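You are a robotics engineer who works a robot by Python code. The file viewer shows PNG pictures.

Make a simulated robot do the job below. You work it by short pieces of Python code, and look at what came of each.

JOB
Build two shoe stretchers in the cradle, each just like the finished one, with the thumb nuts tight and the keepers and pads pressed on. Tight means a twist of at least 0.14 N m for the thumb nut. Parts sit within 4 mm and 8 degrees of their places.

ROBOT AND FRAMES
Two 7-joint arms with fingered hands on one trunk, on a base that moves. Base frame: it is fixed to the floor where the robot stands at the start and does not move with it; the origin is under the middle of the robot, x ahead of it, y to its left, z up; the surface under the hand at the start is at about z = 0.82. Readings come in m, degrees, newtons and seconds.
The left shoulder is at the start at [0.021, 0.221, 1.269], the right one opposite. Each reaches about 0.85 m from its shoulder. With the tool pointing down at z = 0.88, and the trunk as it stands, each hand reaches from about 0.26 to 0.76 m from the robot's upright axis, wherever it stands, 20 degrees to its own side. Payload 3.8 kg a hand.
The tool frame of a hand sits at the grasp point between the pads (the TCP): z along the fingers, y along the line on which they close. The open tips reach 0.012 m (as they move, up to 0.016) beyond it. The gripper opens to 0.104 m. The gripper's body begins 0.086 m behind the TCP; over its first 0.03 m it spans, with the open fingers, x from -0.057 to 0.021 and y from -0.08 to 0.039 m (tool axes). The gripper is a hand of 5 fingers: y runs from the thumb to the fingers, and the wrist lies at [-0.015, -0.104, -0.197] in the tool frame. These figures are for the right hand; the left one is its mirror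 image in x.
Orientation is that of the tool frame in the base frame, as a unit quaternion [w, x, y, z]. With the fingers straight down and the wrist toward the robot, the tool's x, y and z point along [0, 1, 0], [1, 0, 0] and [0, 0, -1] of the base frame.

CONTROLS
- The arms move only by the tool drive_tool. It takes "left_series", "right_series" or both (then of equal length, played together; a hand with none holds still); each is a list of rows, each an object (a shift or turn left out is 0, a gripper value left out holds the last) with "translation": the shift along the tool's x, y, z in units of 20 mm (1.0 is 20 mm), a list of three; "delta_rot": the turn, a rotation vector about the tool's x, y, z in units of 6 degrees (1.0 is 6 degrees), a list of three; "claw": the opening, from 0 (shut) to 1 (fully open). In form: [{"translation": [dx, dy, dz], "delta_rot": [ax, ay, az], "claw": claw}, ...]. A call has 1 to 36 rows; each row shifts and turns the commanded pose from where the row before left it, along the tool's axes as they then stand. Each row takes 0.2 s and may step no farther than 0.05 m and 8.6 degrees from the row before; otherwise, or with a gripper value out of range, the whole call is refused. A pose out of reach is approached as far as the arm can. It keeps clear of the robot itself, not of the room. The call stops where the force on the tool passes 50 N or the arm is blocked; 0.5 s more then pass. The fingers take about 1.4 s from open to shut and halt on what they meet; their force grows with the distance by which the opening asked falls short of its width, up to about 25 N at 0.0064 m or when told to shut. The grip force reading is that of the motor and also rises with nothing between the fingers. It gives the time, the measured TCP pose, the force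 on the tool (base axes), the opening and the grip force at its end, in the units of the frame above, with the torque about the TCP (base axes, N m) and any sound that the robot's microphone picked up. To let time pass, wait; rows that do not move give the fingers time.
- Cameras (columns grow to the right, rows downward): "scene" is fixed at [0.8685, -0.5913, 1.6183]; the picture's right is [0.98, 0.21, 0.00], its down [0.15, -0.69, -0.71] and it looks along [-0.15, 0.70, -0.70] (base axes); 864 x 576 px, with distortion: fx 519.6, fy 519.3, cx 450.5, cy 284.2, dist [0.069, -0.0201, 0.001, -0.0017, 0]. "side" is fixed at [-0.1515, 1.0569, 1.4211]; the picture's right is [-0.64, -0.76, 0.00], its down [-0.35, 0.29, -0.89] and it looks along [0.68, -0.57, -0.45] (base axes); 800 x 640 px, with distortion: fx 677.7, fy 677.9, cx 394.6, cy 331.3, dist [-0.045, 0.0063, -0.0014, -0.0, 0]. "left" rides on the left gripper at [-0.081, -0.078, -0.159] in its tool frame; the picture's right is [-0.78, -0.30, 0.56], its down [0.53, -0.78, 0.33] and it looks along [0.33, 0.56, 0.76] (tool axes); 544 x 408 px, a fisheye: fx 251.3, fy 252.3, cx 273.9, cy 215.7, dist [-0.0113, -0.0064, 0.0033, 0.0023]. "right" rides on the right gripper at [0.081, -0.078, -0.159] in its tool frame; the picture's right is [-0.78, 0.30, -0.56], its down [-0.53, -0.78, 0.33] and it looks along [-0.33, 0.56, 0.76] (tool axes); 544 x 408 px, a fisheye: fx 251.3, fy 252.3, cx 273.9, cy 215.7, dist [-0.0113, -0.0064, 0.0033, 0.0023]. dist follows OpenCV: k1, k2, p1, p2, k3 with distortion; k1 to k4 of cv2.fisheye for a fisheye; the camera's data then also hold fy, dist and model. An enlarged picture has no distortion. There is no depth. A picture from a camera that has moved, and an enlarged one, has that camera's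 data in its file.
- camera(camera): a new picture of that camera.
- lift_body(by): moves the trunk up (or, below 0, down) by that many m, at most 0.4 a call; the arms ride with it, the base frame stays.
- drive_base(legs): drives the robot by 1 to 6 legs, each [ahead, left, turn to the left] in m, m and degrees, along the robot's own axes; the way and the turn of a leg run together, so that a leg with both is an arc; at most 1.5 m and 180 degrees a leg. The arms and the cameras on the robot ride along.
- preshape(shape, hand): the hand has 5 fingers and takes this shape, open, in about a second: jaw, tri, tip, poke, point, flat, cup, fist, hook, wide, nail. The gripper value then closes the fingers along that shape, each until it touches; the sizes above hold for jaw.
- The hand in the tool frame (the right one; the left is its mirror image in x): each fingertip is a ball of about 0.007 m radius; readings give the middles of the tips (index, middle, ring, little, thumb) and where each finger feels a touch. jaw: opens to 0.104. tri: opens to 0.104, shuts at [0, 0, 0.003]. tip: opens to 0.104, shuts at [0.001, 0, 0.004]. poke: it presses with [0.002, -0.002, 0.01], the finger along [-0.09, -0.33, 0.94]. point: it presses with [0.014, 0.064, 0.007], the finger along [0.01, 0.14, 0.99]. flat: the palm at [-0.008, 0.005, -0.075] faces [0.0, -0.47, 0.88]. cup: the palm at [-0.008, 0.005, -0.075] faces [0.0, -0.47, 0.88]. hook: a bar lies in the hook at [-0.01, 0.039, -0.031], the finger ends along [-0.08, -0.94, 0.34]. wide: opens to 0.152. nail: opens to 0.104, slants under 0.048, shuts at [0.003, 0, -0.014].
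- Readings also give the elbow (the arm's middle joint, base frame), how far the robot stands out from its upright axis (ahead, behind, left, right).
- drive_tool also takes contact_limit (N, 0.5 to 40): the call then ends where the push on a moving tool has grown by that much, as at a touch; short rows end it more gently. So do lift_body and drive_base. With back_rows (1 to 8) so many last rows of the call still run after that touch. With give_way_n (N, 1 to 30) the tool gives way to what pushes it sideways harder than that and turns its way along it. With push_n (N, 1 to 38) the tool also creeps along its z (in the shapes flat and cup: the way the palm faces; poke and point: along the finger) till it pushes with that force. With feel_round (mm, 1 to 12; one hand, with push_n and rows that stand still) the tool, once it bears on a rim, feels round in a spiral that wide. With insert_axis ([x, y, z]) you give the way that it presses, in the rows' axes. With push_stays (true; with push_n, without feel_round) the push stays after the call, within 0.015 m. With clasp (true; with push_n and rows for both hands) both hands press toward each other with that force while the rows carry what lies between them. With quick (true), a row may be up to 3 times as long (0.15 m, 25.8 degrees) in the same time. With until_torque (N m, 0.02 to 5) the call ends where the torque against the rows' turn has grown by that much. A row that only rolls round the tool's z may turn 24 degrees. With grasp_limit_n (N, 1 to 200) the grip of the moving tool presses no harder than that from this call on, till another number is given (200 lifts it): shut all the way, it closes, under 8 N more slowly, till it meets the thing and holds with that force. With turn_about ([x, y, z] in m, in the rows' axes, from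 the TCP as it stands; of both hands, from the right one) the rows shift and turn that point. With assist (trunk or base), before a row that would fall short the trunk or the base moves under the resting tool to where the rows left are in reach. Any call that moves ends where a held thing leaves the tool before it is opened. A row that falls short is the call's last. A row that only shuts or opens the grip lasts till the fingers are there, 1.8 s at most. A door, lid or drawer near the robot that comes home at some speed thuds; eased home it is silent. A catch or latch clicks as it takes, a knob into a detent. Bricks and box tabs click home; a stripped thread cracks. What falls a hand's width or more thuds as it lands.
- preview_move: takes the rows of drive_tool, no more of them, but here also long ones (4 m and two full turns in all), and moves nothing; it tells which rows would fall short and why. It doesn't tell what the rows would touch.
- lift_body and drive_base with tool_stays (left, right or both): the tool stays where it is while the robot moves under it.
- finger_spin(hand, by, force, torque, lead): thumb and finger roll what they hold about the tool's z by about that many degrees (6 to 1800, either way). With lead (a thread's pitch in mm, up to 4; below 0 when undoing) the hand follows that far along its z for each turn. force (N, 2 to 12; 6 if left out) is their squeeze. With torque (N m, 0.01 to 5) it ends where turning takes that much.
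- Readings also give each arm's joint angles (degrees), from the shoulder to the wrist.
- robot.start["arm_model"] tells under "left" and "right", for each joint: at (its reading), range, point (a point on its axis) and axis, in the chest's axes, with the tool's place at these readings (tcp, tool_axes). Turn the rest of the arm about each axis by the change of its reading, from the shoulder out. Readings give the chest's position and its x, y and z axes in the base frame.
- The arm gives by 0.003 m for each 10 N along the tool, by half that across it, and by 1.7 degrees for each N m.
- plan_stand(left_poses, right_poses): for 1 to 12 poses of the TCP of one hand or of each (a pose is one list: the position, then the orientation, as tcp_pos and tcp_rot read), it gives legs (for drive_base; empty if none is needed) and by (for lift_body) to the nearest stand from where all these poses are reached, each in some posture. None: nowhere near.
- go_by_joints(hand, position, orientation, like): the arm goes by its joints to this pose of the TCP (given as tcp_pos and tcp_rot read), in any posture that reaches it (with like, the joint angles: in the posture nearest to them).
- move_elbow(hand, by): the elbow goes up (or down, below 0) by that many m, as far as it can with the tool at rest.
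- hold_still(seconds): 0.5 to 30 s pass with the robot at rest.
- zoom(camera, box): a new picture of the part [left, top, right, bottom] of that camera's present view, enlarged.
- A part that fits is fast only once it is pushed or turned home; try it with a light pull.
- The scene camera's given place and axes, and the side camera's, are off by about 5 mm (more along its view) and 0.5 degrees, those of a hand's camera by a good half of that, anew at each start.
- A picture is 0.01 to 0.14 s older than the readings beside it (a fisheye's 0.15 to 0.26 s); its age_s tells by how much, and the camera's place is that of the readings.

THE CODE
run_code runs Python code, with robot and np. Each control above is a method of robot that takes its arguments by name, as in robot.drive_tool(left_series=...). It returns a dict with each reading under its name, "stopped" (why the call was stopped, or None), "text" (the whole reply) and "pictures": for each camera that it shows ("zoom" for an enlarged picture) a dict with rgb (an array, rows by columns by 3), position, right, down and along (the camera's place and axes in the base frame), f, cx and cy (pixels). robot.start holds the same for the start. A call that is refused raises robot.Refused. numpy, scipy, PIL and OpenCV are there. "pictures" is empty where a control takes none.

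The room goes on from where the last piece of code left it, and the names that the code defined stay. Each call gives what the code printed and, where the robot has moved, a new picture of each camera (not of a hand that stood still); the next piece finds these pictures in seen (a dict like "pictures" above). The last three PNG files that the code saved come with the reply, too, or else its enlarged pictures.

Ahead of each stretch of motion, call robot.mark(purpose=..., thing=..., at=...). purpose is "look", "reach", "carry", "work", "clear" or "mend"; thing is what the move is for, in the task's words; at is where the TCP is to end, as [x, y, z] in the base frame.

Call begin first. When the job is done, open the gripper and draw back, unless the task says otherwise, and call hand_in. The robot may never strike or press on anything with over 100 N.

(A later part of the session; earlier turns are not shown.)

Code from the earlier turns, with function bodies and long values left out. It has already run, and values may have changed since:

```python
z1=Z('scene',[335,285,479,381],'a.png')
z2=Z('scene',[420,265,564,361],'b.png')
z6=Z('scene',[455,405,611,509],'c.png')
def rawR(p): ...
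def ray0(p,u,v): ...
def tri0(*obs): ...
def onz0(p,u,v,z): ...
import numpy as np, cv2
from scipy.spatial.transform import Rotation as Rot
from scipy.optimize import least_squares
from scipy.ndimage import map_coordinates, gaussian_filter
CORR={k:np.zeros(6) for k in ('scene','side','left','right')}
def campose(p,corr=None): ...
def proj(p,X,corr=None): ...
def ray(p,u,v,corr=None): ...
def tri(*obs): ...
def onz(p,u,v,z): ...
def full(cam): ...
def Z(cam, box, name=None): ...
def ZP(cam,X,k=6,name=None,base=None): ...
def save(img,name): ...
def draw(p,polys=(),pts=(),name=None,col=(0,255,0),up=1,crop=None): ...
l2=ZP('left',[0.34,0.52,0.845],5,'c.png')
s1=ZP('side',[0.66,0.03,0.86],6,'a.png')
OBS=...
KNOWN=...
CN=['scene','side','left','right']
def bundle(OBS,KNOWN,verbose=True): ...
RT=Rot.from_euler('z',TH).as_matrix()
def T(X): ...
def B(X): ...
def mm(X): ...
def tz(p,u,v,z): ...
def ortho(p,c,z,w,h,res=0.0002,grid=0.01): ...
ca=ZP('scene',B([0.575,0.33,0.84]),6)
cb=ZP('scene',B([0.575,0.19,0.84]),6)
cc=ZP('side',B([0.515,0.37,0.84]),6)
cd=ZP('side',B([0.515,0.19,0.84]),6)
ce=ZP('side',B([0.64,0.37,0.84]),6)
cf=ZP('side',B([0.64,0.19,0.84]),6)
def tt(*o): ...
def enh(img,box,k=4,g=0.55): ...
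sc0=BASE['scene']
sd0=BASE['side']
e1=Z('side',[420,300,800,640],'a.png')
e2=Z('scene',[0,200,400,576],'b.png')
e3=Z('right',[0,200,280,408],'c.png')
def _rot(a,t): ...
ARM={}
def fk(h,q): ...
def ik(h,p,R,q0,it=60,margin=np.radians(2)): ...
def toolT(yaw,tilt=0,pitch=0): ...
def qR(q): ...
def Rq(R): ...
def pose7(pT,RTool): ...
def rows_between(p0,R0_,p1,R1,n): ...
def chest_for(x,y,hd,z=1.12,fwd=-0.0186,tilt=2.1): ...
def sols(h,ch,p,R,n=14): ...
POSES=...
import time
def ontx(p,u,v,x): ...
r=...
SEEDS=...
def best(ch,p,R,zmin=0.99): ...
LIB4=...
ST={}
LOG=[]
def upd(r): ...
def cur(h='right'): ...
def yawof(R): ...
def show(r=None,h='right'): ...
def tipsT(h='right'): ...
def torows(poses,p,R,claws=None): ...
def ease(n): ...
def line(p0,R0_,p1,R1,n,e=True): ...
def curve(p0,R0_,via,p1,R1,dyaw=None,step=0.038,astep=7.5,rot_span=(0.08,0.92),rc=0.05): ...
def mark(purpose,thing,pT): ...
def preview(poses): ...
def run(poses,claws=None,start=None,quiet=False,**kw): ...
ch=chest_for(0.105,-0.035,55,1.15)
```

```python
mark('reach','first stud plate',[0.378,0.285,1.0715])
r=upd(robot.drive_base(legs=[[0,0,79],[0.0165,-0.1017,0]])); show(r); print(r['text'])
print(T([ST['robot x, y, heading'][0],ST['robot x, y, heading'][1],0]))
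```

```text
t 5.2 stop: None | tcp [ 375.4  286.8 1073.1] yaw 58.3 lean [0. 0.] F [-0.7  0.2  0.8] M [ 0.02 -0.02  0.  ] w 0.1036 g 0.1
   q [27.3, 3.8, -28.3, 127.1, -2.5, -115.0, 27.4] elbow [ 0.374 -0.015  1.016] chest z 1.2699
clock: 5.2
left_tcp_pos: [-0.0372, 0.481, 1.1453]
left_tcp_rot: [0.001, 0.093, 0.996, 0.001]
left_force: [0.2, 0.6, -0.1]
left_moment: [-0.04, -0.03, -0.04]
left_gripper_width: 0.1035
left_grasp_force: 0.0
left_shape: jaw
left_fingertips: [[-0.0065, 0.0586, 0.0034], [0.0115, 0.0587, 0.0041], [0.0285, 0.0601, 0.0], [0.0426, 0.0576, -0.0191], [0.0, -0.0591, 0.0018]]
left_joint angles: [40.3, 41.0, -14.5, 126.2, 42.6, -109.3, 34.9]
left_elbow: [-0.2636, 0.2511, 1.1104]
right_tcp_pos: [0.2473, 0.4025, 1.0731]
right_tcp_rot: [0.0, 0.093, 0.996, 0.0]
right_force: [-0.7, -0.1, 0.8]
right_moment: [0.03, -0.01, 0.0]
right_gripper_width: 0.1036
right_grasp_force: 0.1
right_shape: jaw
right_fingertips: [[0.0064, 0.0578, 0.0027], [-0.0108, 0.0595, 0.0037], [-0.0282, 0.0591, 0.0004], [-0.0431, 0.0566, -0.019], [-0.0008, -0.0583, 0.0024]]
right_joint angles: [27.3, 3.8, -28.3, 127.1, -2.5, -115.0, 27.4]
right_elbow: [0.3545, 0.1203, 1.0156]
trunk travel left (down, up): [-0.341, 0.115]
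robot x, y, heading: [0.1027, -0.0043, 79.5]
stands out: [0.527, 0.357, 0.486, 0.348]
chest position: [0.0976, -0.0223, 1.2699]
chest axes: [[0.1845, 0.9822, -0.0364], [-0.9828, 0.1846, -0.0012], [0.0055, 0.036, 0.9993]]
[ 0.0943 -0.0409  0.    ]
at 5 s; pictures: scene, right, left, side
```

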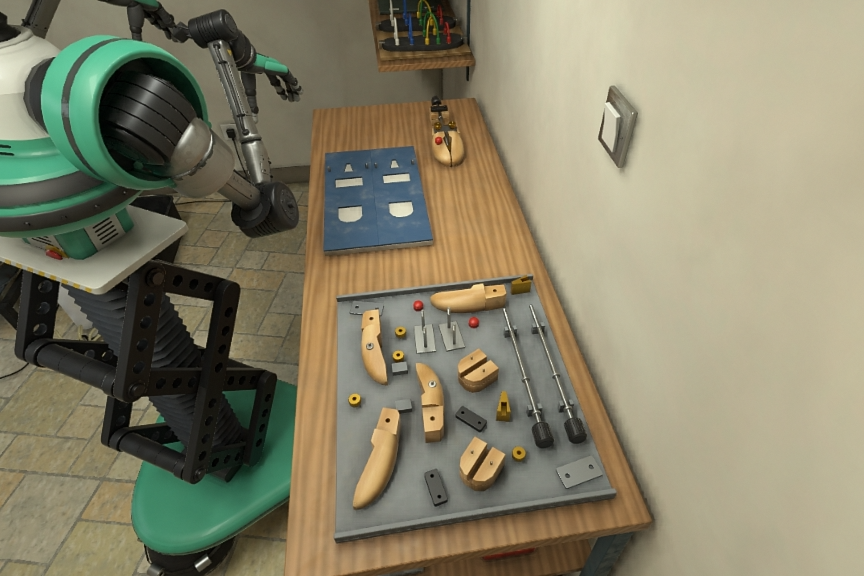

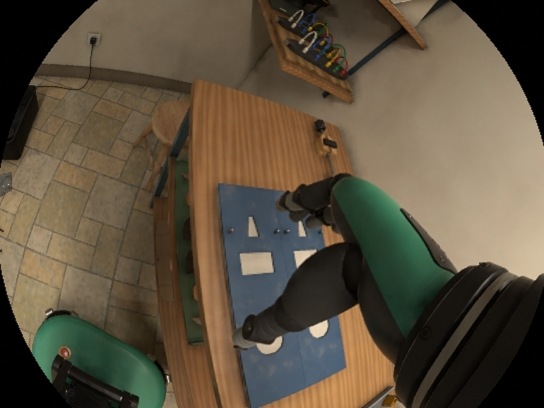

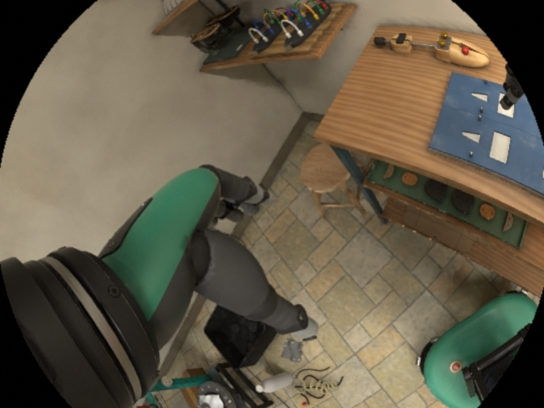

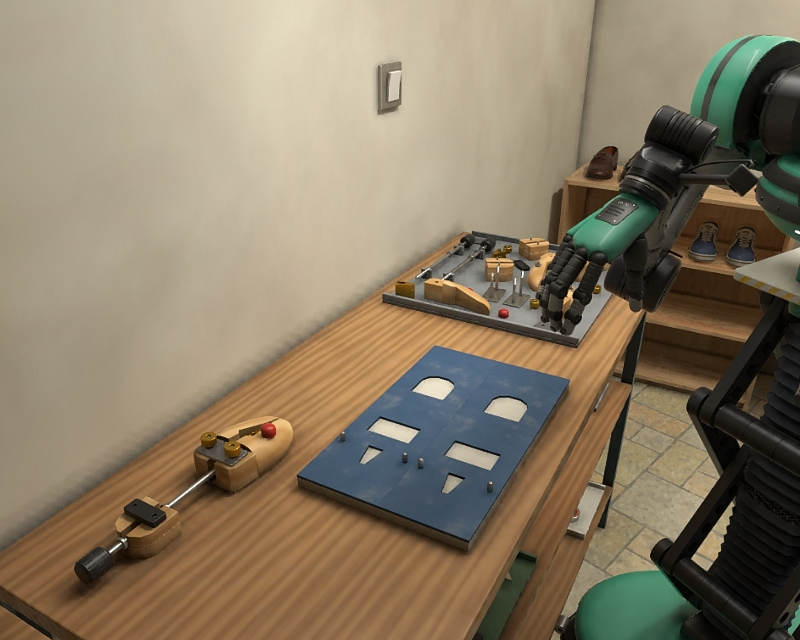

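```python
for nm,(pp,s) in {'start':(robot.start['pictures'],robot.start),'now':(seen,ST)}.items():
    for h in ('right','left'):
        p=pp[h]; Rt=qR(s[h+'_tcp_rot']); print(nm,h,Rt.T@(np.array(p['position'])-s[h+'_tcp_pos']),np.round(Rt.T@rawR(p),4).ravel())
c=np.array(ST['chest position']);Rc=np.array(ST['chest axes']).T
print(c+Rc@fk('right',np.radians(ST['right_joint angles']))[0],ST['right_tcp_pos'])
LIB5=r'''
def gray(p,mode='l',s=0.8):
    key=('g',mode,s)
    if key not in p:
        im=p['rgb'].astype(np.float32)
        p[key]=gaussian_filter(im,(s,s,0))
    return p[key]
def edges(p,segs,w=6,spacing=7,pol=None,thr=3.0,trim=0.12):
    """segs: list of (A,B) in bench frame. Returns rows (seg index, t, u, v, nx, ny, strength). pol: colour weights; the edge must rise along the normal (left of A->B seen from above)"""
    im=gray(p); H,W=im.shape[:2]; out=[]
    ds=np.arange(-w,w+0.01,0.5)
    for k,(A,Bq) in enumerate(segs):
        A,Bq=np.array(A,float),np.array(Bq,float); a,b=proj(p,B(A)),proj(p,B(Bq)); L=np.linalg.norm(b-a)
        if not np.isfinite(L) or L<1.5 or L>5000: continue
        n=int(min(25,max(1,L/spacing))); ts=trim+(1-2*trim)*(np.arange(n)+0.5)/n
        tn=(b-a)/L; nn=np.array([tn[1],-tn[0]])
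        for t in ts:
            c=proj(p,B(A+(Bq-A)*t))
            if not(w+2<c[0]<W-w-3 and w+2<c[1]<H-w-3): continue
            prof=0
            for o in(-1.5,0,1.5):
                P=c+o*tn+ds[:,None]*nn
                prof=prof+np.stack([map_coordinates(im[...,ch],[P[:,1],P[:,0]],order=1) for ch in range(3)],-1)/3
            g=(prof[2:]-prof[:-2]); g=g@np.array(pol) if pol is not None else np.linalg.norm(g,axis=1)/1.73
            i=int(np.argmax(g))
            if g[i]<thr or i==0 or i==len(g)-1: continue
            den=g[i-1]-2*g[i]+g[i+1]; d=ds[i+1]+(0.25*(g[i-1]-g[i+1])/den if den<0 else 0)
            out.append((k,t,*(c+d*nn),*nn,g[i]))
    return np.array(out).reshape(-1,7)
def edge_res(p,segs,E,corr=None):
    S_=np.array(segs,float); k=E[:,0].astype(int); X=S_[k,0]+(S_[k,1]-S_[k,0])*E[:,1:2]
    return ((proj(p,B(X),corr)-E[:,2:4])*E[:,4:6]).sum(1)
CR=np.array([0.5757,0.322,0.8403,0., 0.0625,0.0347,0.0197, 0.0505,0.091,0.012,0.0048, -0.107,-0.1697,0.0288,0.004])
def cradle_polys(c):
    x0,y0,z,yaw,sx,rw,rl,w0,w1,ww0,ww1,h0,h1,hw,dep=c; out=[]
    Rz=Rot.from_euler('z',yaw).as_matrix()
    for s in(-1,1):
        for P in ([(-rw,-rl),(rw,-rl),(rw,rl),(-rw,rl)],[(-ww0,w0),(ww0,w0),(ww1,w1),(-ww1,w1)],[(hw,h0-0.042),(hw,h0),(-hw,h0),(-hw,h0-0.042)],[(-0.009,h1),(0.009,h1)]):
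            P=np.array([(x+s*sx,y,0) for x,y in P])@Rz.T+[x0,y0,z]; out.append(P)
    return out
def cradle_segs(p,c):
    o=T(campose(p)[0]); segs=[]
    for j,P in enumerate(cradle_polys(c)):
        n=len(P); m=n if j%4<2 else n-1
        for i in range(m):
            A,Bq=P[i].copy(),P[(i+1)%n].copy(); d=Bq-A; nin=np.array([-d[1],d[0],0])
            if nin@(o-A)>0: A[2]-=c[14];Bq[2]-=c[14]
            segs.append((A,Bq))
    return segs
def showE(p,E,res=None,name=None,thr=1.5):
    im=np.ascontiguousarray(p['rgb']).copy()
    for i,e in enumerate(E): cv2.circle(im,(int(e[2]*16),int(e[3]*16)),20,(0,255,0) if res is None or abs(res[i])<thr else (255,0,0),-1,cv2.LINE_AA,4)
    if name: save(im,name)
    return im
'''
open('lib5.py','w').write(LIB5); exec(LIB5)
CPICS=[ca,cb,cc,cd,ce,cf,l2]
ra=ZP('right',B([0.53,0.35,0.84]),5); rb=ZP('right',B([0.57,0.19,0.84]),4.5); la=ZP('left',B([0.57,0.35,0.84]),6)
CPICS+=[ra,rb,la]
ims=[]
for p in (ra,rb,la):
    sg=cradle_segs(p,CR); E=edges(p,sg,10,pol=[1,0,0],thr=12); r=edge_res(p,sg,E); print(len(E),np.round(np.median(np.abs(r)),2)); ims.append(showE(p,E,r))
save(np.hstack(ims),'a.png')
```

```text
start right [ 0.0818 -0.0786 -0.1594] [-0.7756 -0.5346 -0.3357  0.2957 -0.7776  0.5549 -0.5577  0.3311  0.7612]
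start left [-0.0821 -0.0793 -0.1576] [-0.7751  0.5348  0.3365 -0.2945 -0.777   0.5563  0.559   0.3321  0.7597]
now right [ 0.0793 -0.0781 -0.1585] [-0.7747 -0.5371 -0.3336  0.2984 -0.7758  0.556  -0.5575  0.3311  0.7613]
now left [-0.0803 -0.0782 -0.1603] [-0.777   0.5329  0.3351 -0.2959 -0.779   0.5528  0.5556  0.3303  0.763 ]
[0.2466 0.4018 1.0722] [0.2473, 0.4025, 1.0731]
163 2.52
29 4.6
91 1.04
at 5 s; pictures: a.png
```

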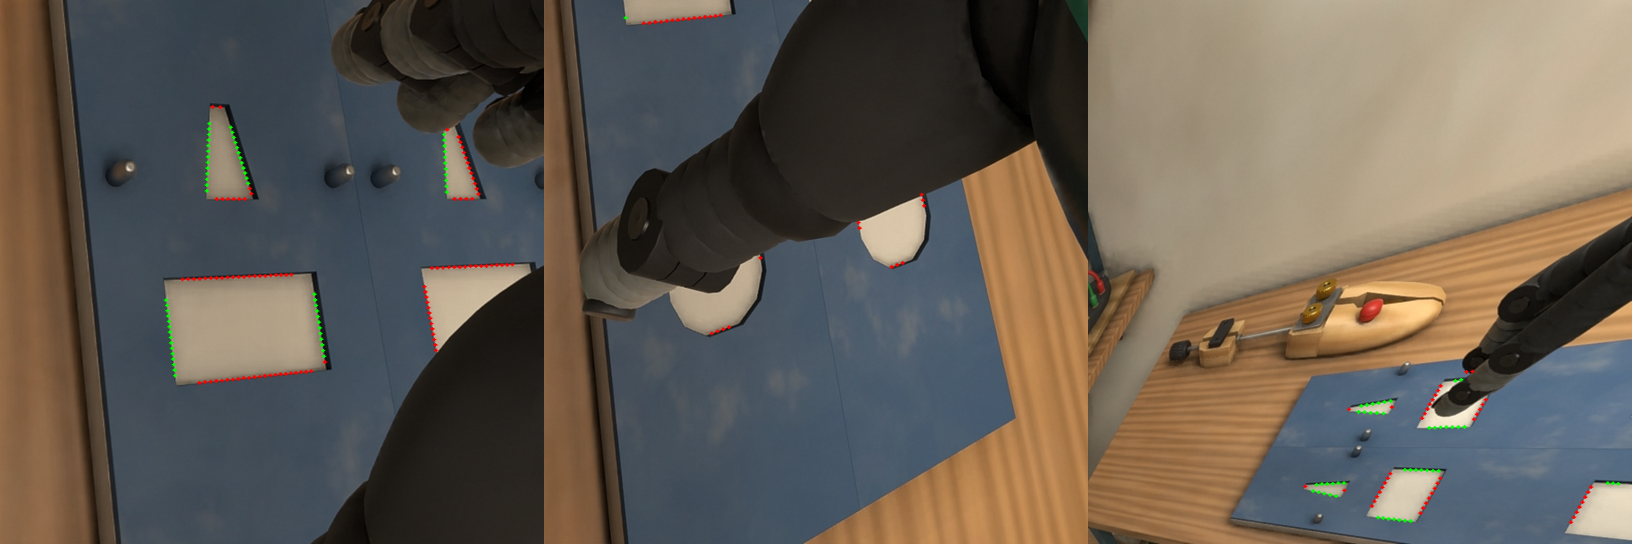

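```python
LIB6=r'''
def gid(p): return (p['cam'],)+tuple(np.round(p['position'],4))
NUIS={}
def campose(p,corr=None):
    C=corr or CORR; c=C[p['cam']]
    if p['cam'] in('left','right'):
        g=gid(p); c=c+(C[g] if g in C else NUIS.get(g,0))
    if '_R' not in p: p['_R']=rawR(p)
    R=p['_R']; return np.array(p['position'])+R@c[3:6], R@cv2.Rodrigues(np.array(c[:3],float))[0]
def bundle2(OBS,KNOWN,CPICS,w=6,verbose=False):
    global CR
    names=list(OBS); X0=np.array([tri(*OBS[n])[0] for n in names])
    allp=[o[0] for n in names for o in OBS[n]]+[k[0] for k in KNOWN]+CPICS
    G=sorted({gid(p) for p in allp if p['cam'] in('left','right')})
    EE=[edges(p,cradle_segs(p,CR),w,pol=[1,0,0],thr=12) for p in CPICS]
    nG=len(G)
    def unpack(x):
        C={c:x[6*i:6*i+6] for i,c in enumerate(CN)}
        for i,g in enumerate(G): C[g]=x[24+6*i:30+6*i]
        return C,x[24+6*nG:39+6*nG],x[39+6*nG:].reshape(-1,3)
    def res(x):
        C,c,X=unpack(x); r=[]
        for n,P in zip(names,X):
            for p,u,v in OBS[n]: r+=list((proj(p,P,C)-[u,v])/1.2)
        for p,P,u,v in KNOWN:
            s=0.0012*p['f']/np.linalg.norm(P-p['position']); r+=list((proj(p,P,C)-[u,v])/s)
        for k in CN:
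            s=1 if k in('scene','side') else 0.55
            r+=list(C[k][:3]/(np.radians(0.4)*s))+list(C[k][3:]/(np.array([.004,.004,.007])*s))
        for g in G: r+=list(C[g][:3]/np.radians(0.1))+list(C[g][3:]/0.0008)
        for g in 'hnpks':
            zs=np.array([P[2] for n,P in zip(names,X) if n[0]==g]); r+=list((zs-zs.mean())/0.0002)
        r+=[(P[2]-c[2])/0.0002 for n,P in zip(names,X) if n[0]=='c']
        r+=[(c[4]-0.0625)/0.00005]
        for p,E in zip(CPICS,EE):
            if len(E): r+=list(edge_res(p,cradle_segs(p,c),E,C)/1.2)
        return np.array(r)
    x0=np.concatenate([CORR[c] for c in CN]+[NUIS.get(g,np.zeros(6)) for g in G]+[CR,X0.ravel()])
    s=least_squares(res,x0,x_scale=0.001,loss='cauchy',f_scale=1.5,max_nfev=12)
    C,c,X=unpack(s.x); CR=c.copy()
    for k in CN: CORR[k]=C[k].copy(); print(k,np.degrees(CORR[k][:3]),CORR[k][3:]*1000)
    for g in G: NUIS[g]=C[g].copy(); print(' ',g[0],np.round(np.degrees(C[g][:3]),2),np.round(C[g][3:]*1000,1))
    print('cradle',mm(CR)); print([round(float(np.median(np.abs(edge_res(p,cradle_segs(p,CR),E)))),2) for p,E in zip(CPICS,EE) if len(E)])
    cov=np.linalg.pinv(s.jac.T@s.jac); print('sd',mm(np.sqrt(np.diag(cov))[24+6*nG:28+6*nG]))
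    return dict(zip(names,X))
'''
open('lib6.py','w').write(LIB6); exec(LIB6)
OBS={k:v for k,v in OBS.items() if k not in('k3','c1','c2','c3','c4','c5','c6','c7','c8')}
t0=time.time(); PX=bundle2(OBS,KNOWN,CPICS,w=10); print(time.time()-t0)
tp=tipsT()
ua=ZP('scene',B(cur()[0]),6); ub=ZP('side',B(cur()[0]),6)
def ball(p,XT,r=0.007):
    o=T(campose(p)[0]); d=XT-o; d/=np.linalg.norm(d); a=np.cross(d,[0,0,1.]); a/=np.linalg.norm(a); b=np.cross(d,a)
    t=np.linspace(0,2*np.pi,40)[:,None]; return B(XT+r*(np.cos(t)*a+np.sin(t)*b))
draw(ua,[ball(ua,x) for x in tp],name='a.png'); draw(ub,[ball(ub,x) for x in tp],name='b.png')
```

```text
scene [-0.4485 -0.1078  0.2636] [ 1.5794  0.6928 -5.9391]
side [-0.0482 -0.1403 -0.199 ] [-1.0872 -0.2698  0.7331]
left [-0.1745 -0.0931  0.3054] [-1.6114  2.117  -1.423 ]
right [0.1618 0.1011 0.0792] [ 1.8895 -2.091   1.5823]
  left [0.   0.03 0.03] [ 0.9  0.2 -0.2]
  left [-0.01 -0.   -0.04] [-0.5  0.1  0.1]
  right [-0.05 -0.01  0.05] [0.2 1.1 1. ]
  right [ 0.03 -0.01  0.  ] [-0.1 -0.6 -0.3]
cradle [ 575.5  322.6  840.3   -0.4   62.6   34.8   19.8   50.4   90.7   12.2    4.5 -107.5 -170.    28.8    3.8]
[0.15, 0.12, 0.07, 0.13, 0.13, 0.1, 0.15, 0.17, 0.36, 0.37]
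sd [0.8 1.1 0.6 1.7]
15.029202461242676
at 5 s; pictures: a.png, b.png
```

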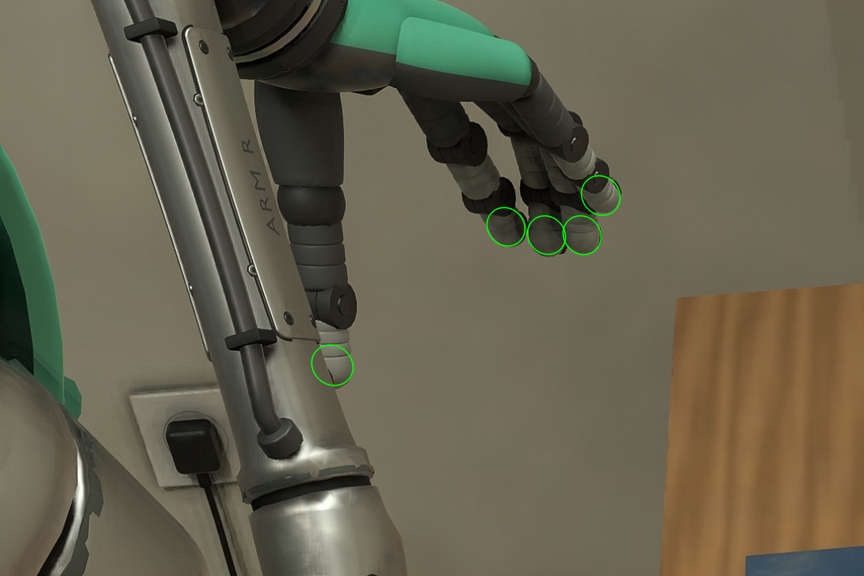

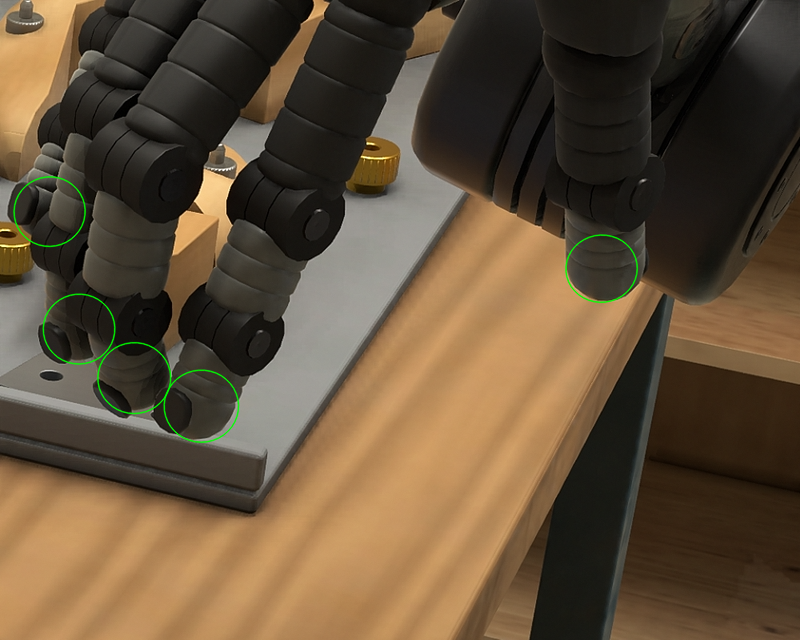

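```python
def sp_pose():
    out=[]
    for a,b in (('s1','s2'),('s3','s4')):
        A,Bq=T(PX[a]),T(PX[b]); d=A-Bq; out.append(((A+Bq)/2,np.degrees(np.arctan2(d[1],d[0]))))
    return out
SP=sp_pose(); print(SP)
g=np.array([*SP[1][0][:2],0.879]); Rg=toolT(SP[1][1])
mark('reach','first stud plate',g)
r=upd(robot.preshape(shape='tri',hand='right')); show(r); print(ST['right_fingertips'])
p,R=cur(); path=curve(p,R,[[0.62,-0.10,1.02]],g+[0,0,0.045],Rg,rc=0.12)
r=preview(path)
```

```text
[(array([ 0.646 , -0.2266,  0.8885]), np.float64(88.49640670874331)), (array([ 0.6987, -0.2284,  0.8885]), np.float64(94.8843921967764))]
t 6.1 stop: None | tcp [ 377.4  286.  1072.7] yaw 58.3 lean [0.  0.1] F [-0.1  0.6  0. ] M [ 0.01 -0.03  0.  ] w 0.1019 g 0.0
   q [27.3, 3.8, -28.3, 127.1, -2.5, -115.0, 27.4] elbow [ 0.374 -0.015  1.016] chest z 1.2709
[[0.0087, 0.0583, 0.0026], [-0.0086, 0.059, 0.0042], [-0.0252, -0.0078, -0.0528], [-0.0359, -0.0092, -0.0572], [-0.0008, -0.0583, 0.0024]]
preview(22): right hand would fall short: row 6, 7, 8, 9, 10, 11, 12, 13, 14, 15, 16, 17, 18, 19, 20, 21, 22 (row 6: joint 4 at its end (1 is at the shoulder); short by 0.021 m and 1.0 degrees; another posture of the arm reaches the last pose; with assist the robot looks for a place from which the rows are in reach)
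at 6 s; pictures: scene, side
```

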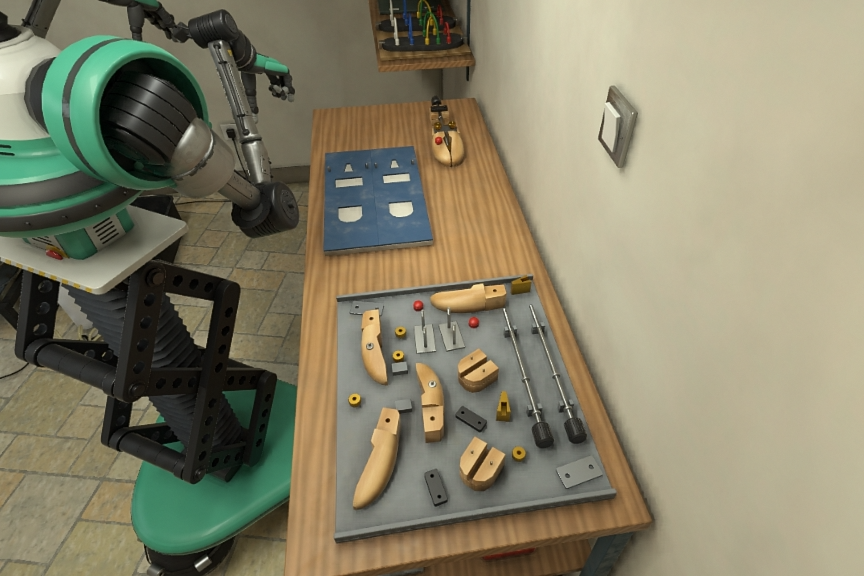

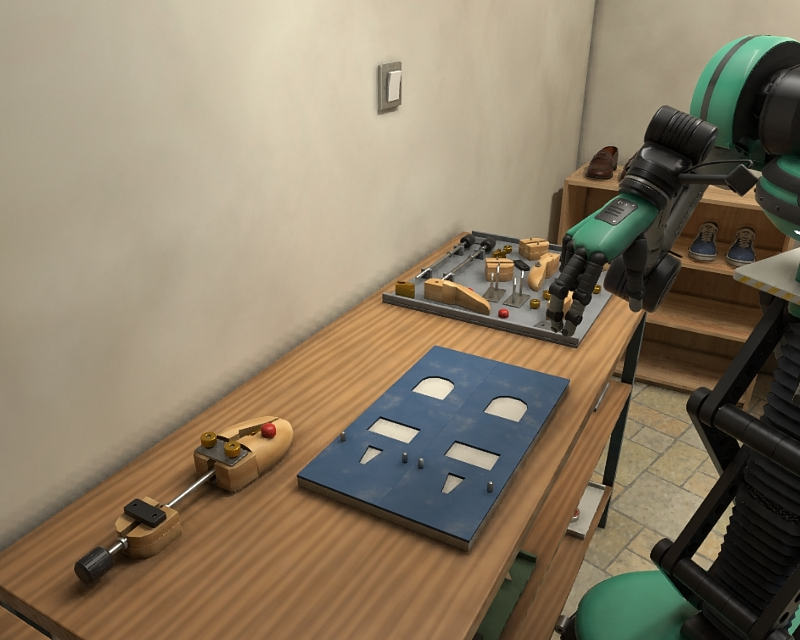

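```python
def chestT():
    c=T(ST['chest position']); U,_,Vt=np.linalg.svd(RT.T@np.array(ST['chest axes']).T); return c,U@Vt
def shoulder():
    c,Rc=chestT(); return c+Rc@ARM['right']['pt'][1]
def wd(path): 
    sh=shoulder(); return np.round([np.linalg.norm(p+R@[-0.015,-0.1045,-0.197]-sh) for p,R in path],2)
print(shoulder())
path=curve(p,R,[[0.60,0.20,1.03],[0.70,-0.03,0.99]],g+[0,0,0.045],Rg,rc=0.2,rot_span=(0.3,0.92)); print(wd(path))
r=preview(path)
```

```text
[ 0.2953 -0.1398  1.2696]
[0.33 0.32 0.32 0.32 0.32 0.32 0.33 0.33 0.34 0.34 0.35 0.36 0.37 0.38 0.39 0.4  0.42 0.43 0.44 0.46 0.47 0.48 0.48 0.49]
preview(24): every row is in reach
at 6 s; pictures: scene, side
```

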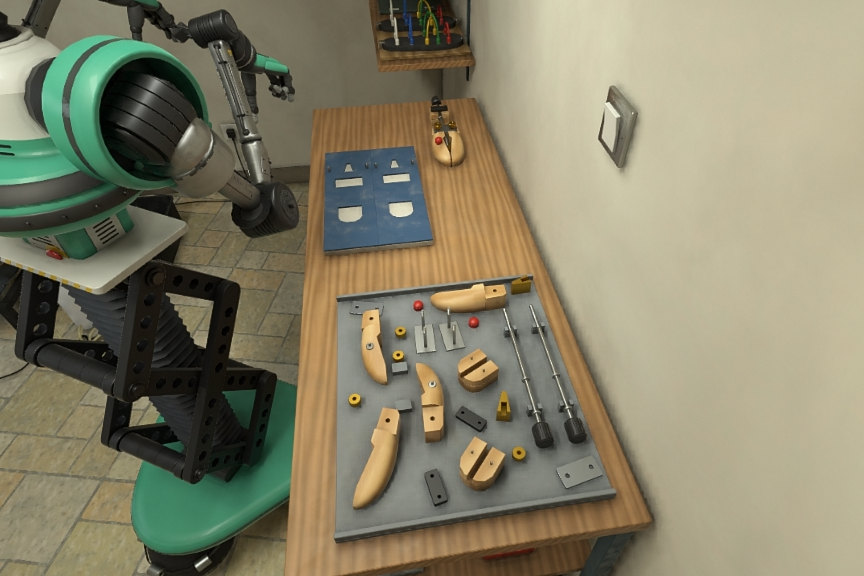

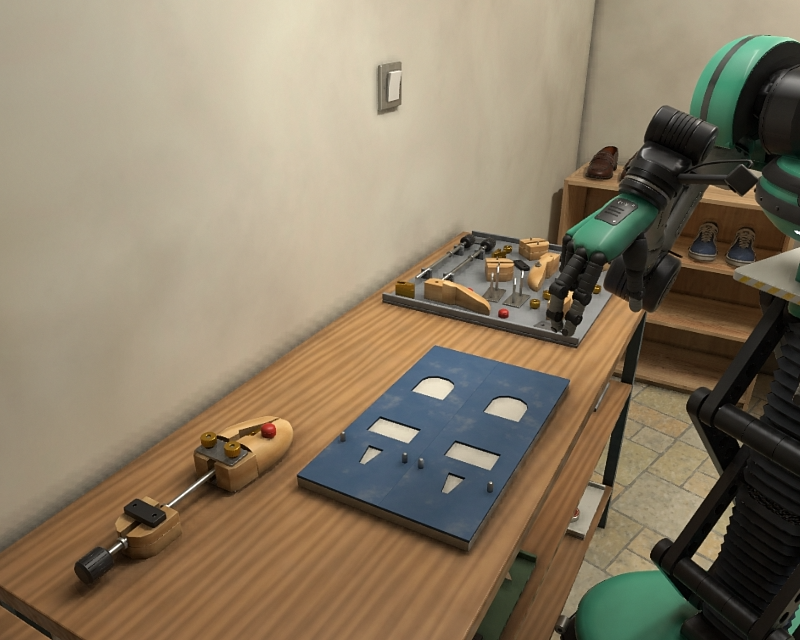

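```python
g=np.array([*SP[1][0][:2],0.879])-0.0025*Rg[:,1]
path=curve(p,R,[[0.60,0.20,1.03],[0.70,-0.03,0.99]],g+[0,0,0.04],Rg,rc=0.2,rot_span=(0.3,0.92))
mark('reach','first stud plate',g)
r=run(path,claws=np.linspace(1,0.6,len(path))); print(mm(g+[0,0,0.04]),mm(ST['right_fingertips']))
def look(XT=None,cams=('scene','side','right'),k=6,kh=3,balls=True,polys=(),pts=(),save_=True):
    XT=cur()[0] if XT is None else np.array(XT); out={}
    for c,n in zip(cams,'abc'):
        z=ZP(c,B(XT),kh if c in('left','right') else k); out[c]=z
        if save_: draw(z,([ball(z,x) for x in tipsT()[[0,1,4]]] if balls else [])+[B(P) for P in polys],[B(x) for x in pts],name=n+'.png')
    return out
L=look(g+[0,0,0.01],pts=[T(PX[k]) for k in('s1','s2','s3','s4')])
```

```text
t 11.4 stop: None | tcp [ 698.3 -229.9  918.8] yaw 95.1 lean [-0.1  0.1] F [-0.3  0.2 -0.1] M [-0.01  0.01 -0.01] w 0.0601 g 0.1
   q [-29.0, 34.0, 68.7, 86.2, 80.0, -101.2, -84.5] elbow [ 0.395 -0.329  1.066] chest z 1.2688
   > right joints allow a turn about the tool's z of: [320.0, -110.0]
[ 698.9 -230.9  919. ] [[  8.2  37.5   4. ]
 [ -9.2  38.    3.9]
 [-25.   -7.4 -55.2]
 [-35.6  -7.4 -62.4]
 [ -0.9 -35.6   3.7]]
at 11 s; pictures: scene, right, side, a.png, b.png, c.png
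```

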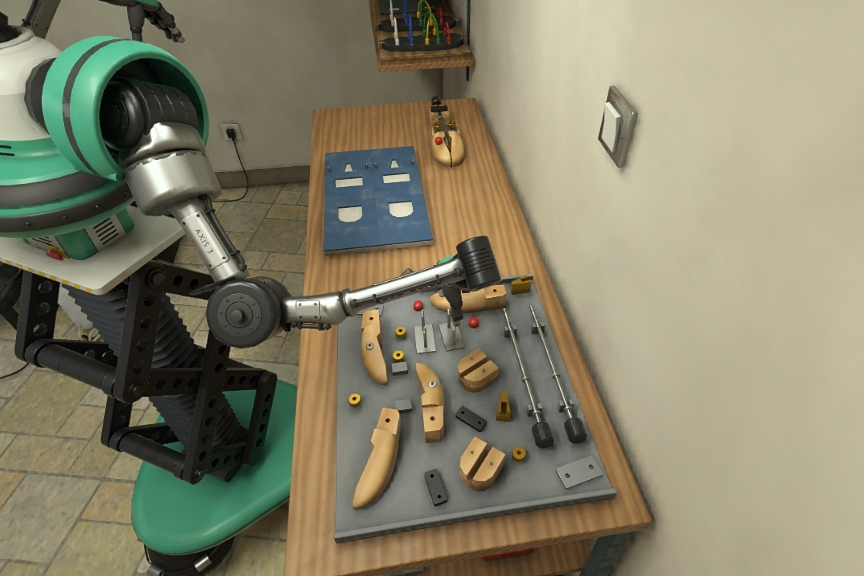

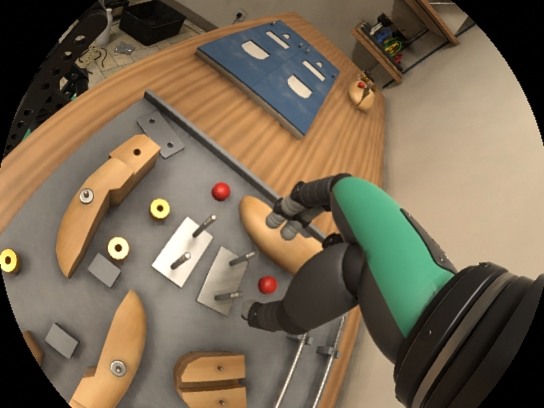

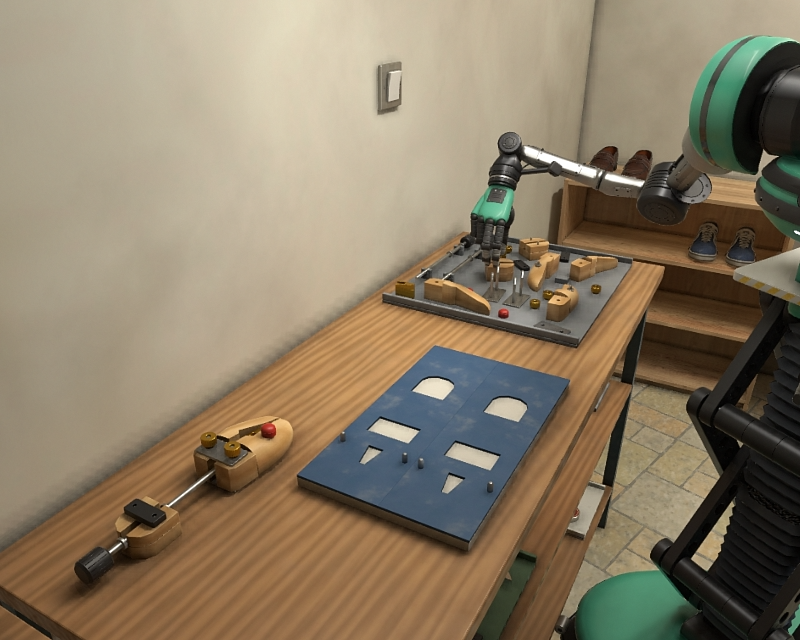

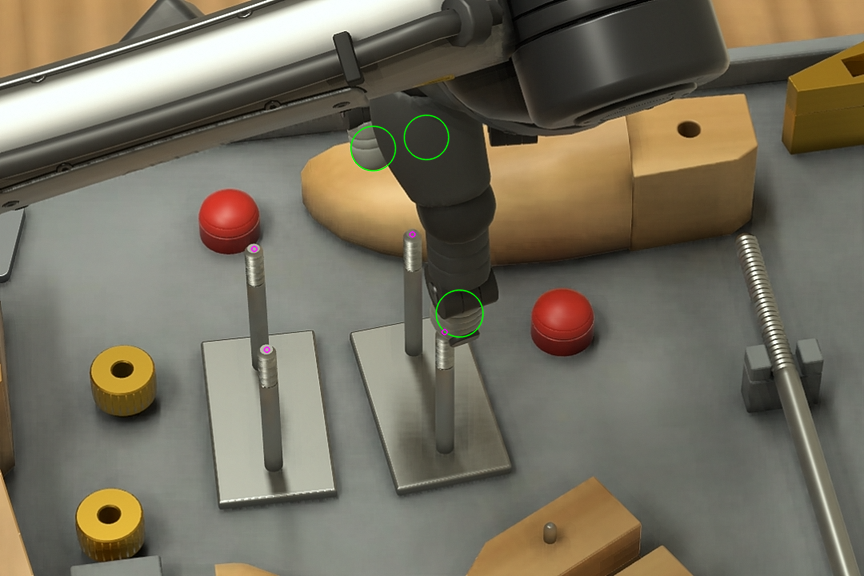

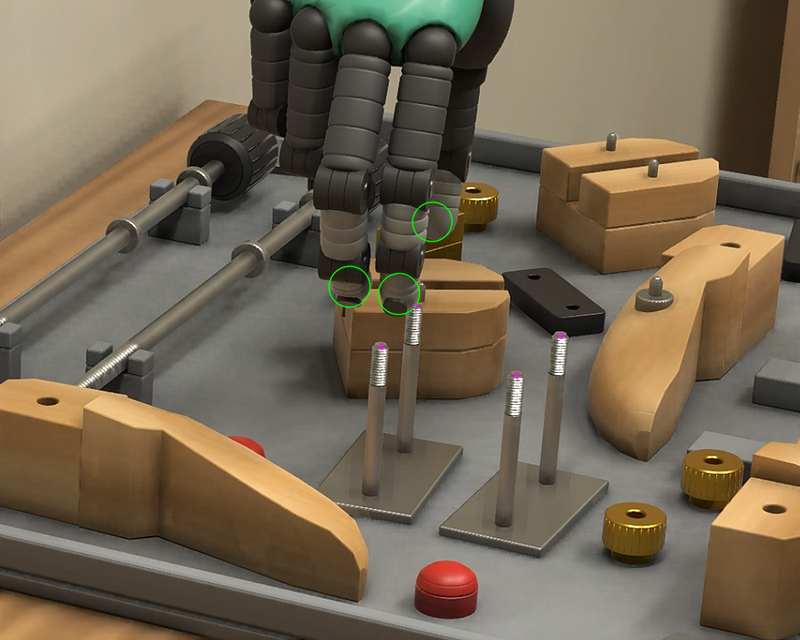

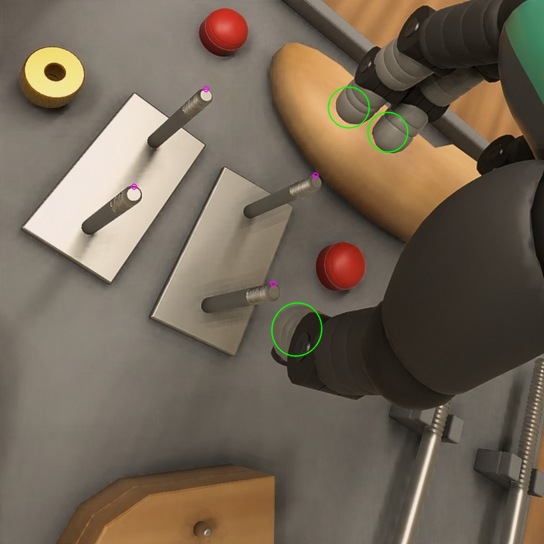

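```python
z=L['right']; 
for k,uv in zip(('s1','s2','s3','s4'),[(206,96),(134,195),(315,182),(272,293)]): OBS[k].append((z,*uv))
OBS['n1'].append((z,55,71)); KNOWN+=[(z,B(tipsT()[0]),354,106),(z,B(tipsT()[1]),391,134)]
CPICS.append(ZP('right',B([0.575,0.27,0.84]),5))
LIB7=r'''
EST={'p':None}
def meas(h='right'): return T(ST[h+'_tcp_pos']), RT.T@qR(ST[h+'_tcp_rot'])
def cur(h='right'):
    p,R=meas(h)
    if h=='right' and EST['p'] is not None and np.linalg.norm(EST['p']-p)<0.004: p=EST['p'].copy()
    return p,R
def run(poses,claws=None,quiet=False,**kw):
    p,R=cur(); rows=torows(poses,p,R,claws)
    for i in range(0,len(rows),36):
        r=upd(robot.drive_tool(right_series=rows[i:i+36],**kw))
        if r['stopped']: break
    m=meas()[0]; c=poses[-1][0]
    if r['stopped'] or 'push_n' in kw or 'give_way_n' in kw or np.linalg.norm(m-c)>0.004: EST['p']=m
    else: EST['p']=c+0.4*(m-c)
    if not quiet or r['stopped']: show(r)
    return r
def grip(c,n=1,**kw):
    p,R=cur(); return run([(p,R)]*n,[c]*n,**kw)
def down(dz,n,claws=None,**kw):
    p,R=cur(); return run(line(p,R,p-[0,0,dz],R,n),claws,**kw)
'''
open('lib7.py','w').write(LIB7); exec(LIB7)
p,R=cur(); g2=g+0.0006*Rg[:,0]
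r=run(line(p,R,g2,Rg,3)); 
r=grip(0,grasp_limit_n=16); print(mm(ST['right_fingertips']))
p,R=cur()
def station(i,y,x=0): return np.array([CR[0]+(2*i-1)*CR[4]+x,CR[1]+y])
ZF=CR[2]-CR[14]; print(ZF)
tgt=np.array([*station(0,0,-0.0025),ZF+0.051+0.016])
path=curve(p,R,[p+[0,0,0.11],[0.66,0.16,0.99],tgt+[0,0,0.06]],tgt,toolT(0),rc=0.1,rot_span=(0.14,0.9)); print(wd(path))
r=preview(path)
```

```text
t 12.4 stop: None | tcp [ 699.1 -231.2  879.6] yaw 94.6 lean [ 0.1 -0.4] F [-0.   0.5 -0.1] M [ 0.   -0.02 -0.03] w 0.0633 g 0.0
   q [-27.8, 32.7, 65.6, 81.9, 77.9, -97.1, -89.0] elbow [ 0.391 -0.32   1.061] chest z 1.2688
   > right joints allow a turn about the tool's z of: [310.0, -110.0]
t 13.9 stop: None | tcp [ 699.6 -231.3  880.1] yaw 94.6 lean [-0.  -0.5] F [ 0.5 -0.5 -0.1] M [-0.   -0.01 -0.01] w 0.0292 g 0.0
   q [-27.8, 32.6, 65.6, 82.0, 77.9, -97.1, -88.9] elbow [ 0.39  -0.323  1.061] chest z 1.2688
   > right_mean force: [-0.15, 0.0, 0.02]
   > right_touch: [[0.0031, 0.0236, -0.0078], [-0.0026, 0.024, 0.0002], -, -, -]
   > right joints allow a turn about the tool's z of: [310.0, -110.0]
[[  8.7  16.1   5. ]
 [ -8.4  17.7   3.8]
 [-25.   -7.4 -55.2]
 [-35.6  -7.4 -62.4]
 [  0.2 -29.5   2.2]]
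0.8364728189694531
[0.5  0.49 0.49 0.48 0.46 0.44 0.42 0.4  0.38 0.36 0.35 0.35 0.35 0.35 0.36 0.37 0.38 0.39 0.41 0.43 0.45 0.47 0.48 0.48 0.49]
preview(25): every row is in reach
at 14 s; pictures: scene, right, side, 098_zoom.png
```

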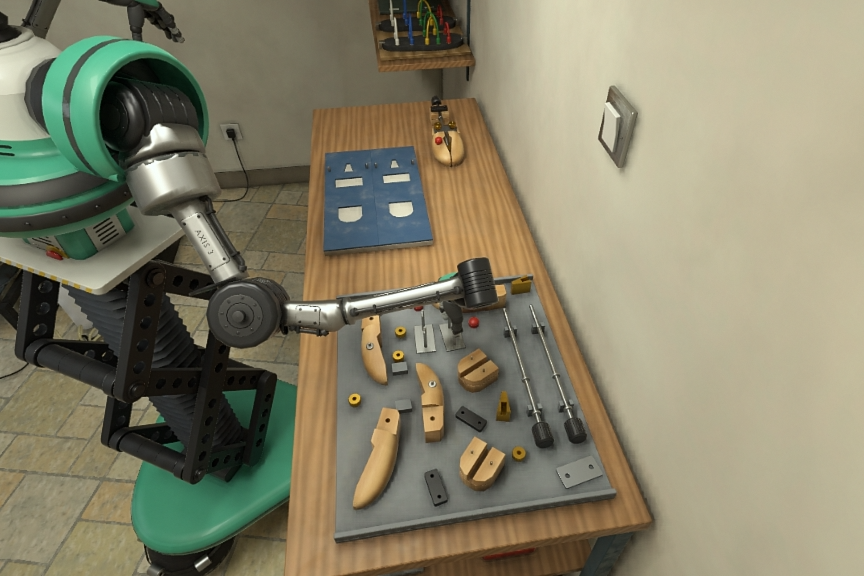

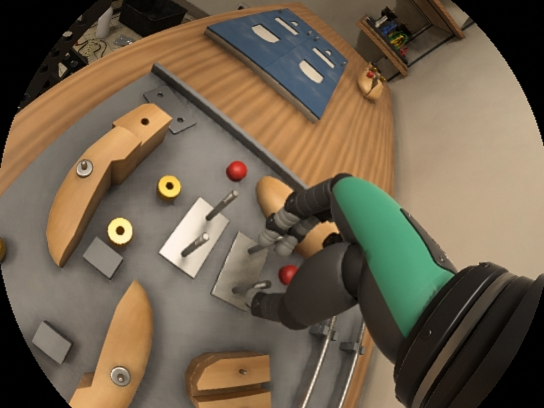

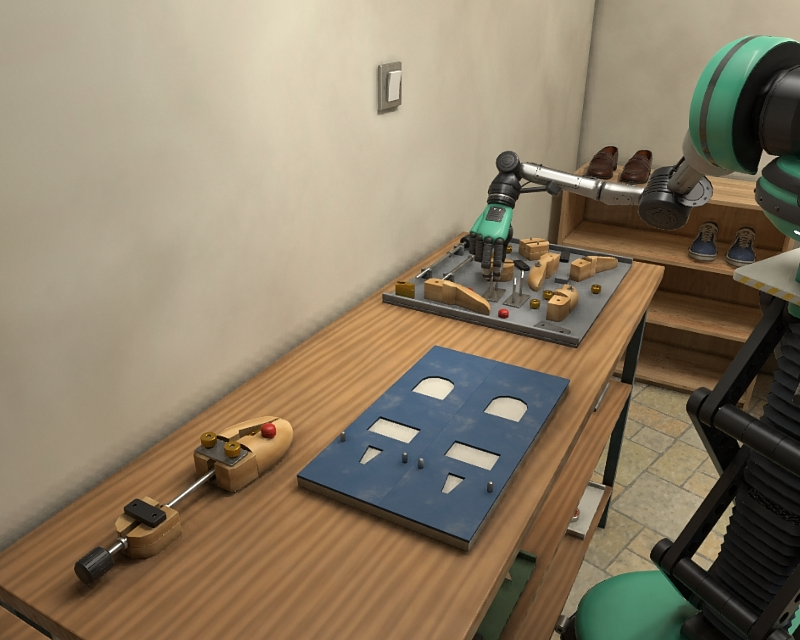

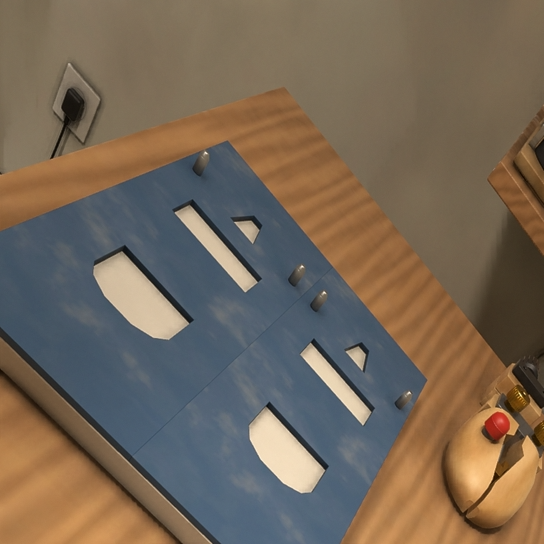

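```python
L=look(g,k=10,kh=4.5,pts=[T(PX[k]) for k in('s1','s2','s3','s4')])
```

```text
at 14 s; pictures: a.png, b.png, c.png
```

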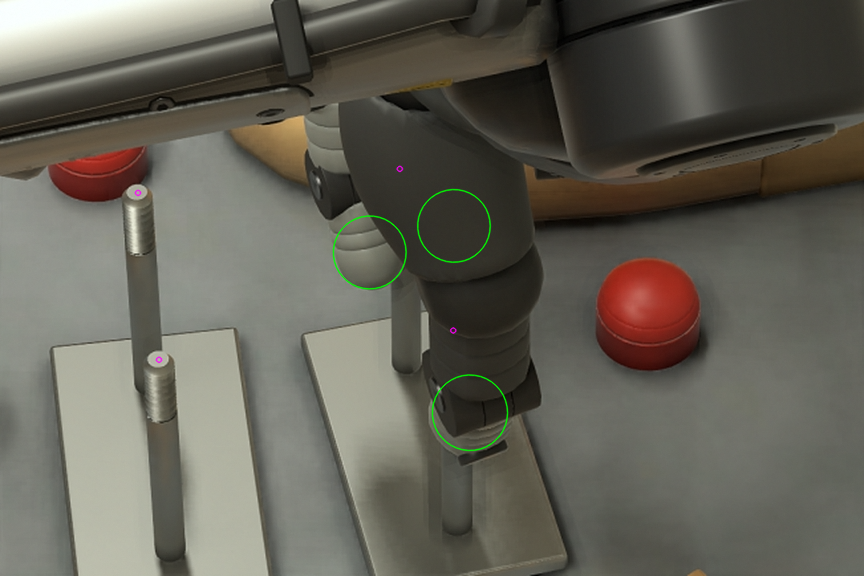

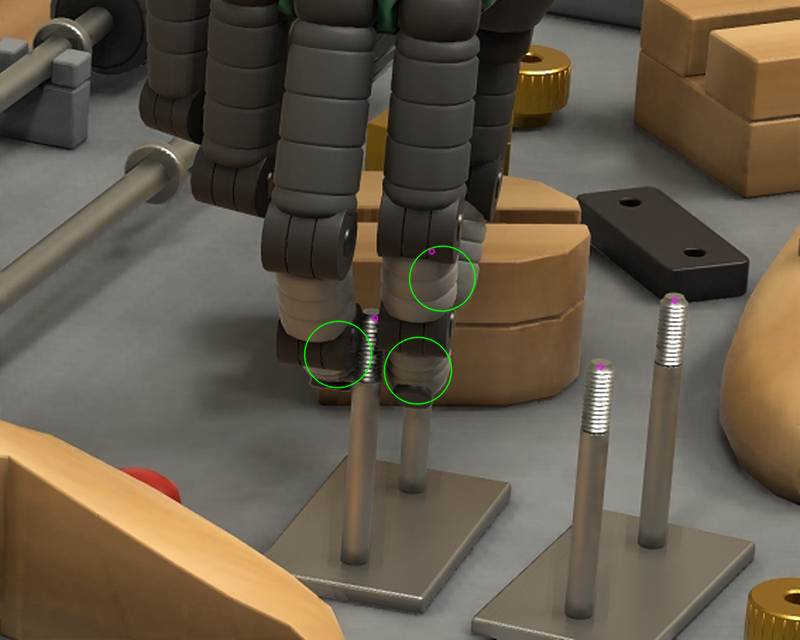

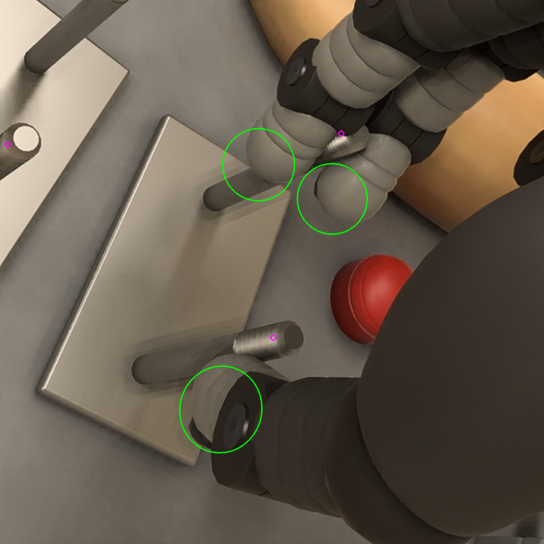

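```python
mark('mend','first stud plate',g+[0,0,0.025])
r=grip(0.55); print(mm(ST['right_fingertips']))
L=look(g,k=10,kh=4.5,pts=[T(PX[k]) for k in('s1','s2','s3','s4')])
```

```text
t 15.0 stop: None | tcp [ 699.9 -231.3  880.4] yaw 94.6 lean [-0.  -0.5] F [0.5 0.5 0.8] M [ 0.01 -0.01  0.01] w 0.0595 g 0.0
   q [-27.8, 32.6, 65.6, 82.0, 77.9, -97.0, -88.9] elbow [ 0.39  -0.323  1.061] chest z 1.2688
   > right_mean force: [0.26, 0.02, -0.23]
   > right_touch: [-, [-0.003, 0.035, 0.0038], -, -, -]
   > right joints allow a turn about the tool's z of: [310.0, -110.0]
[[  9.3  36.6   4.2]
 [ -8.7  36.7   3.7]
 [-25.   -7.4 -55.2]
 [-35.6  -7.4 -62.4]
 [  0.2 -36.4   3.3]]
at 15 s; pictures: scene, right, side, a.png, b.png, c.png
```

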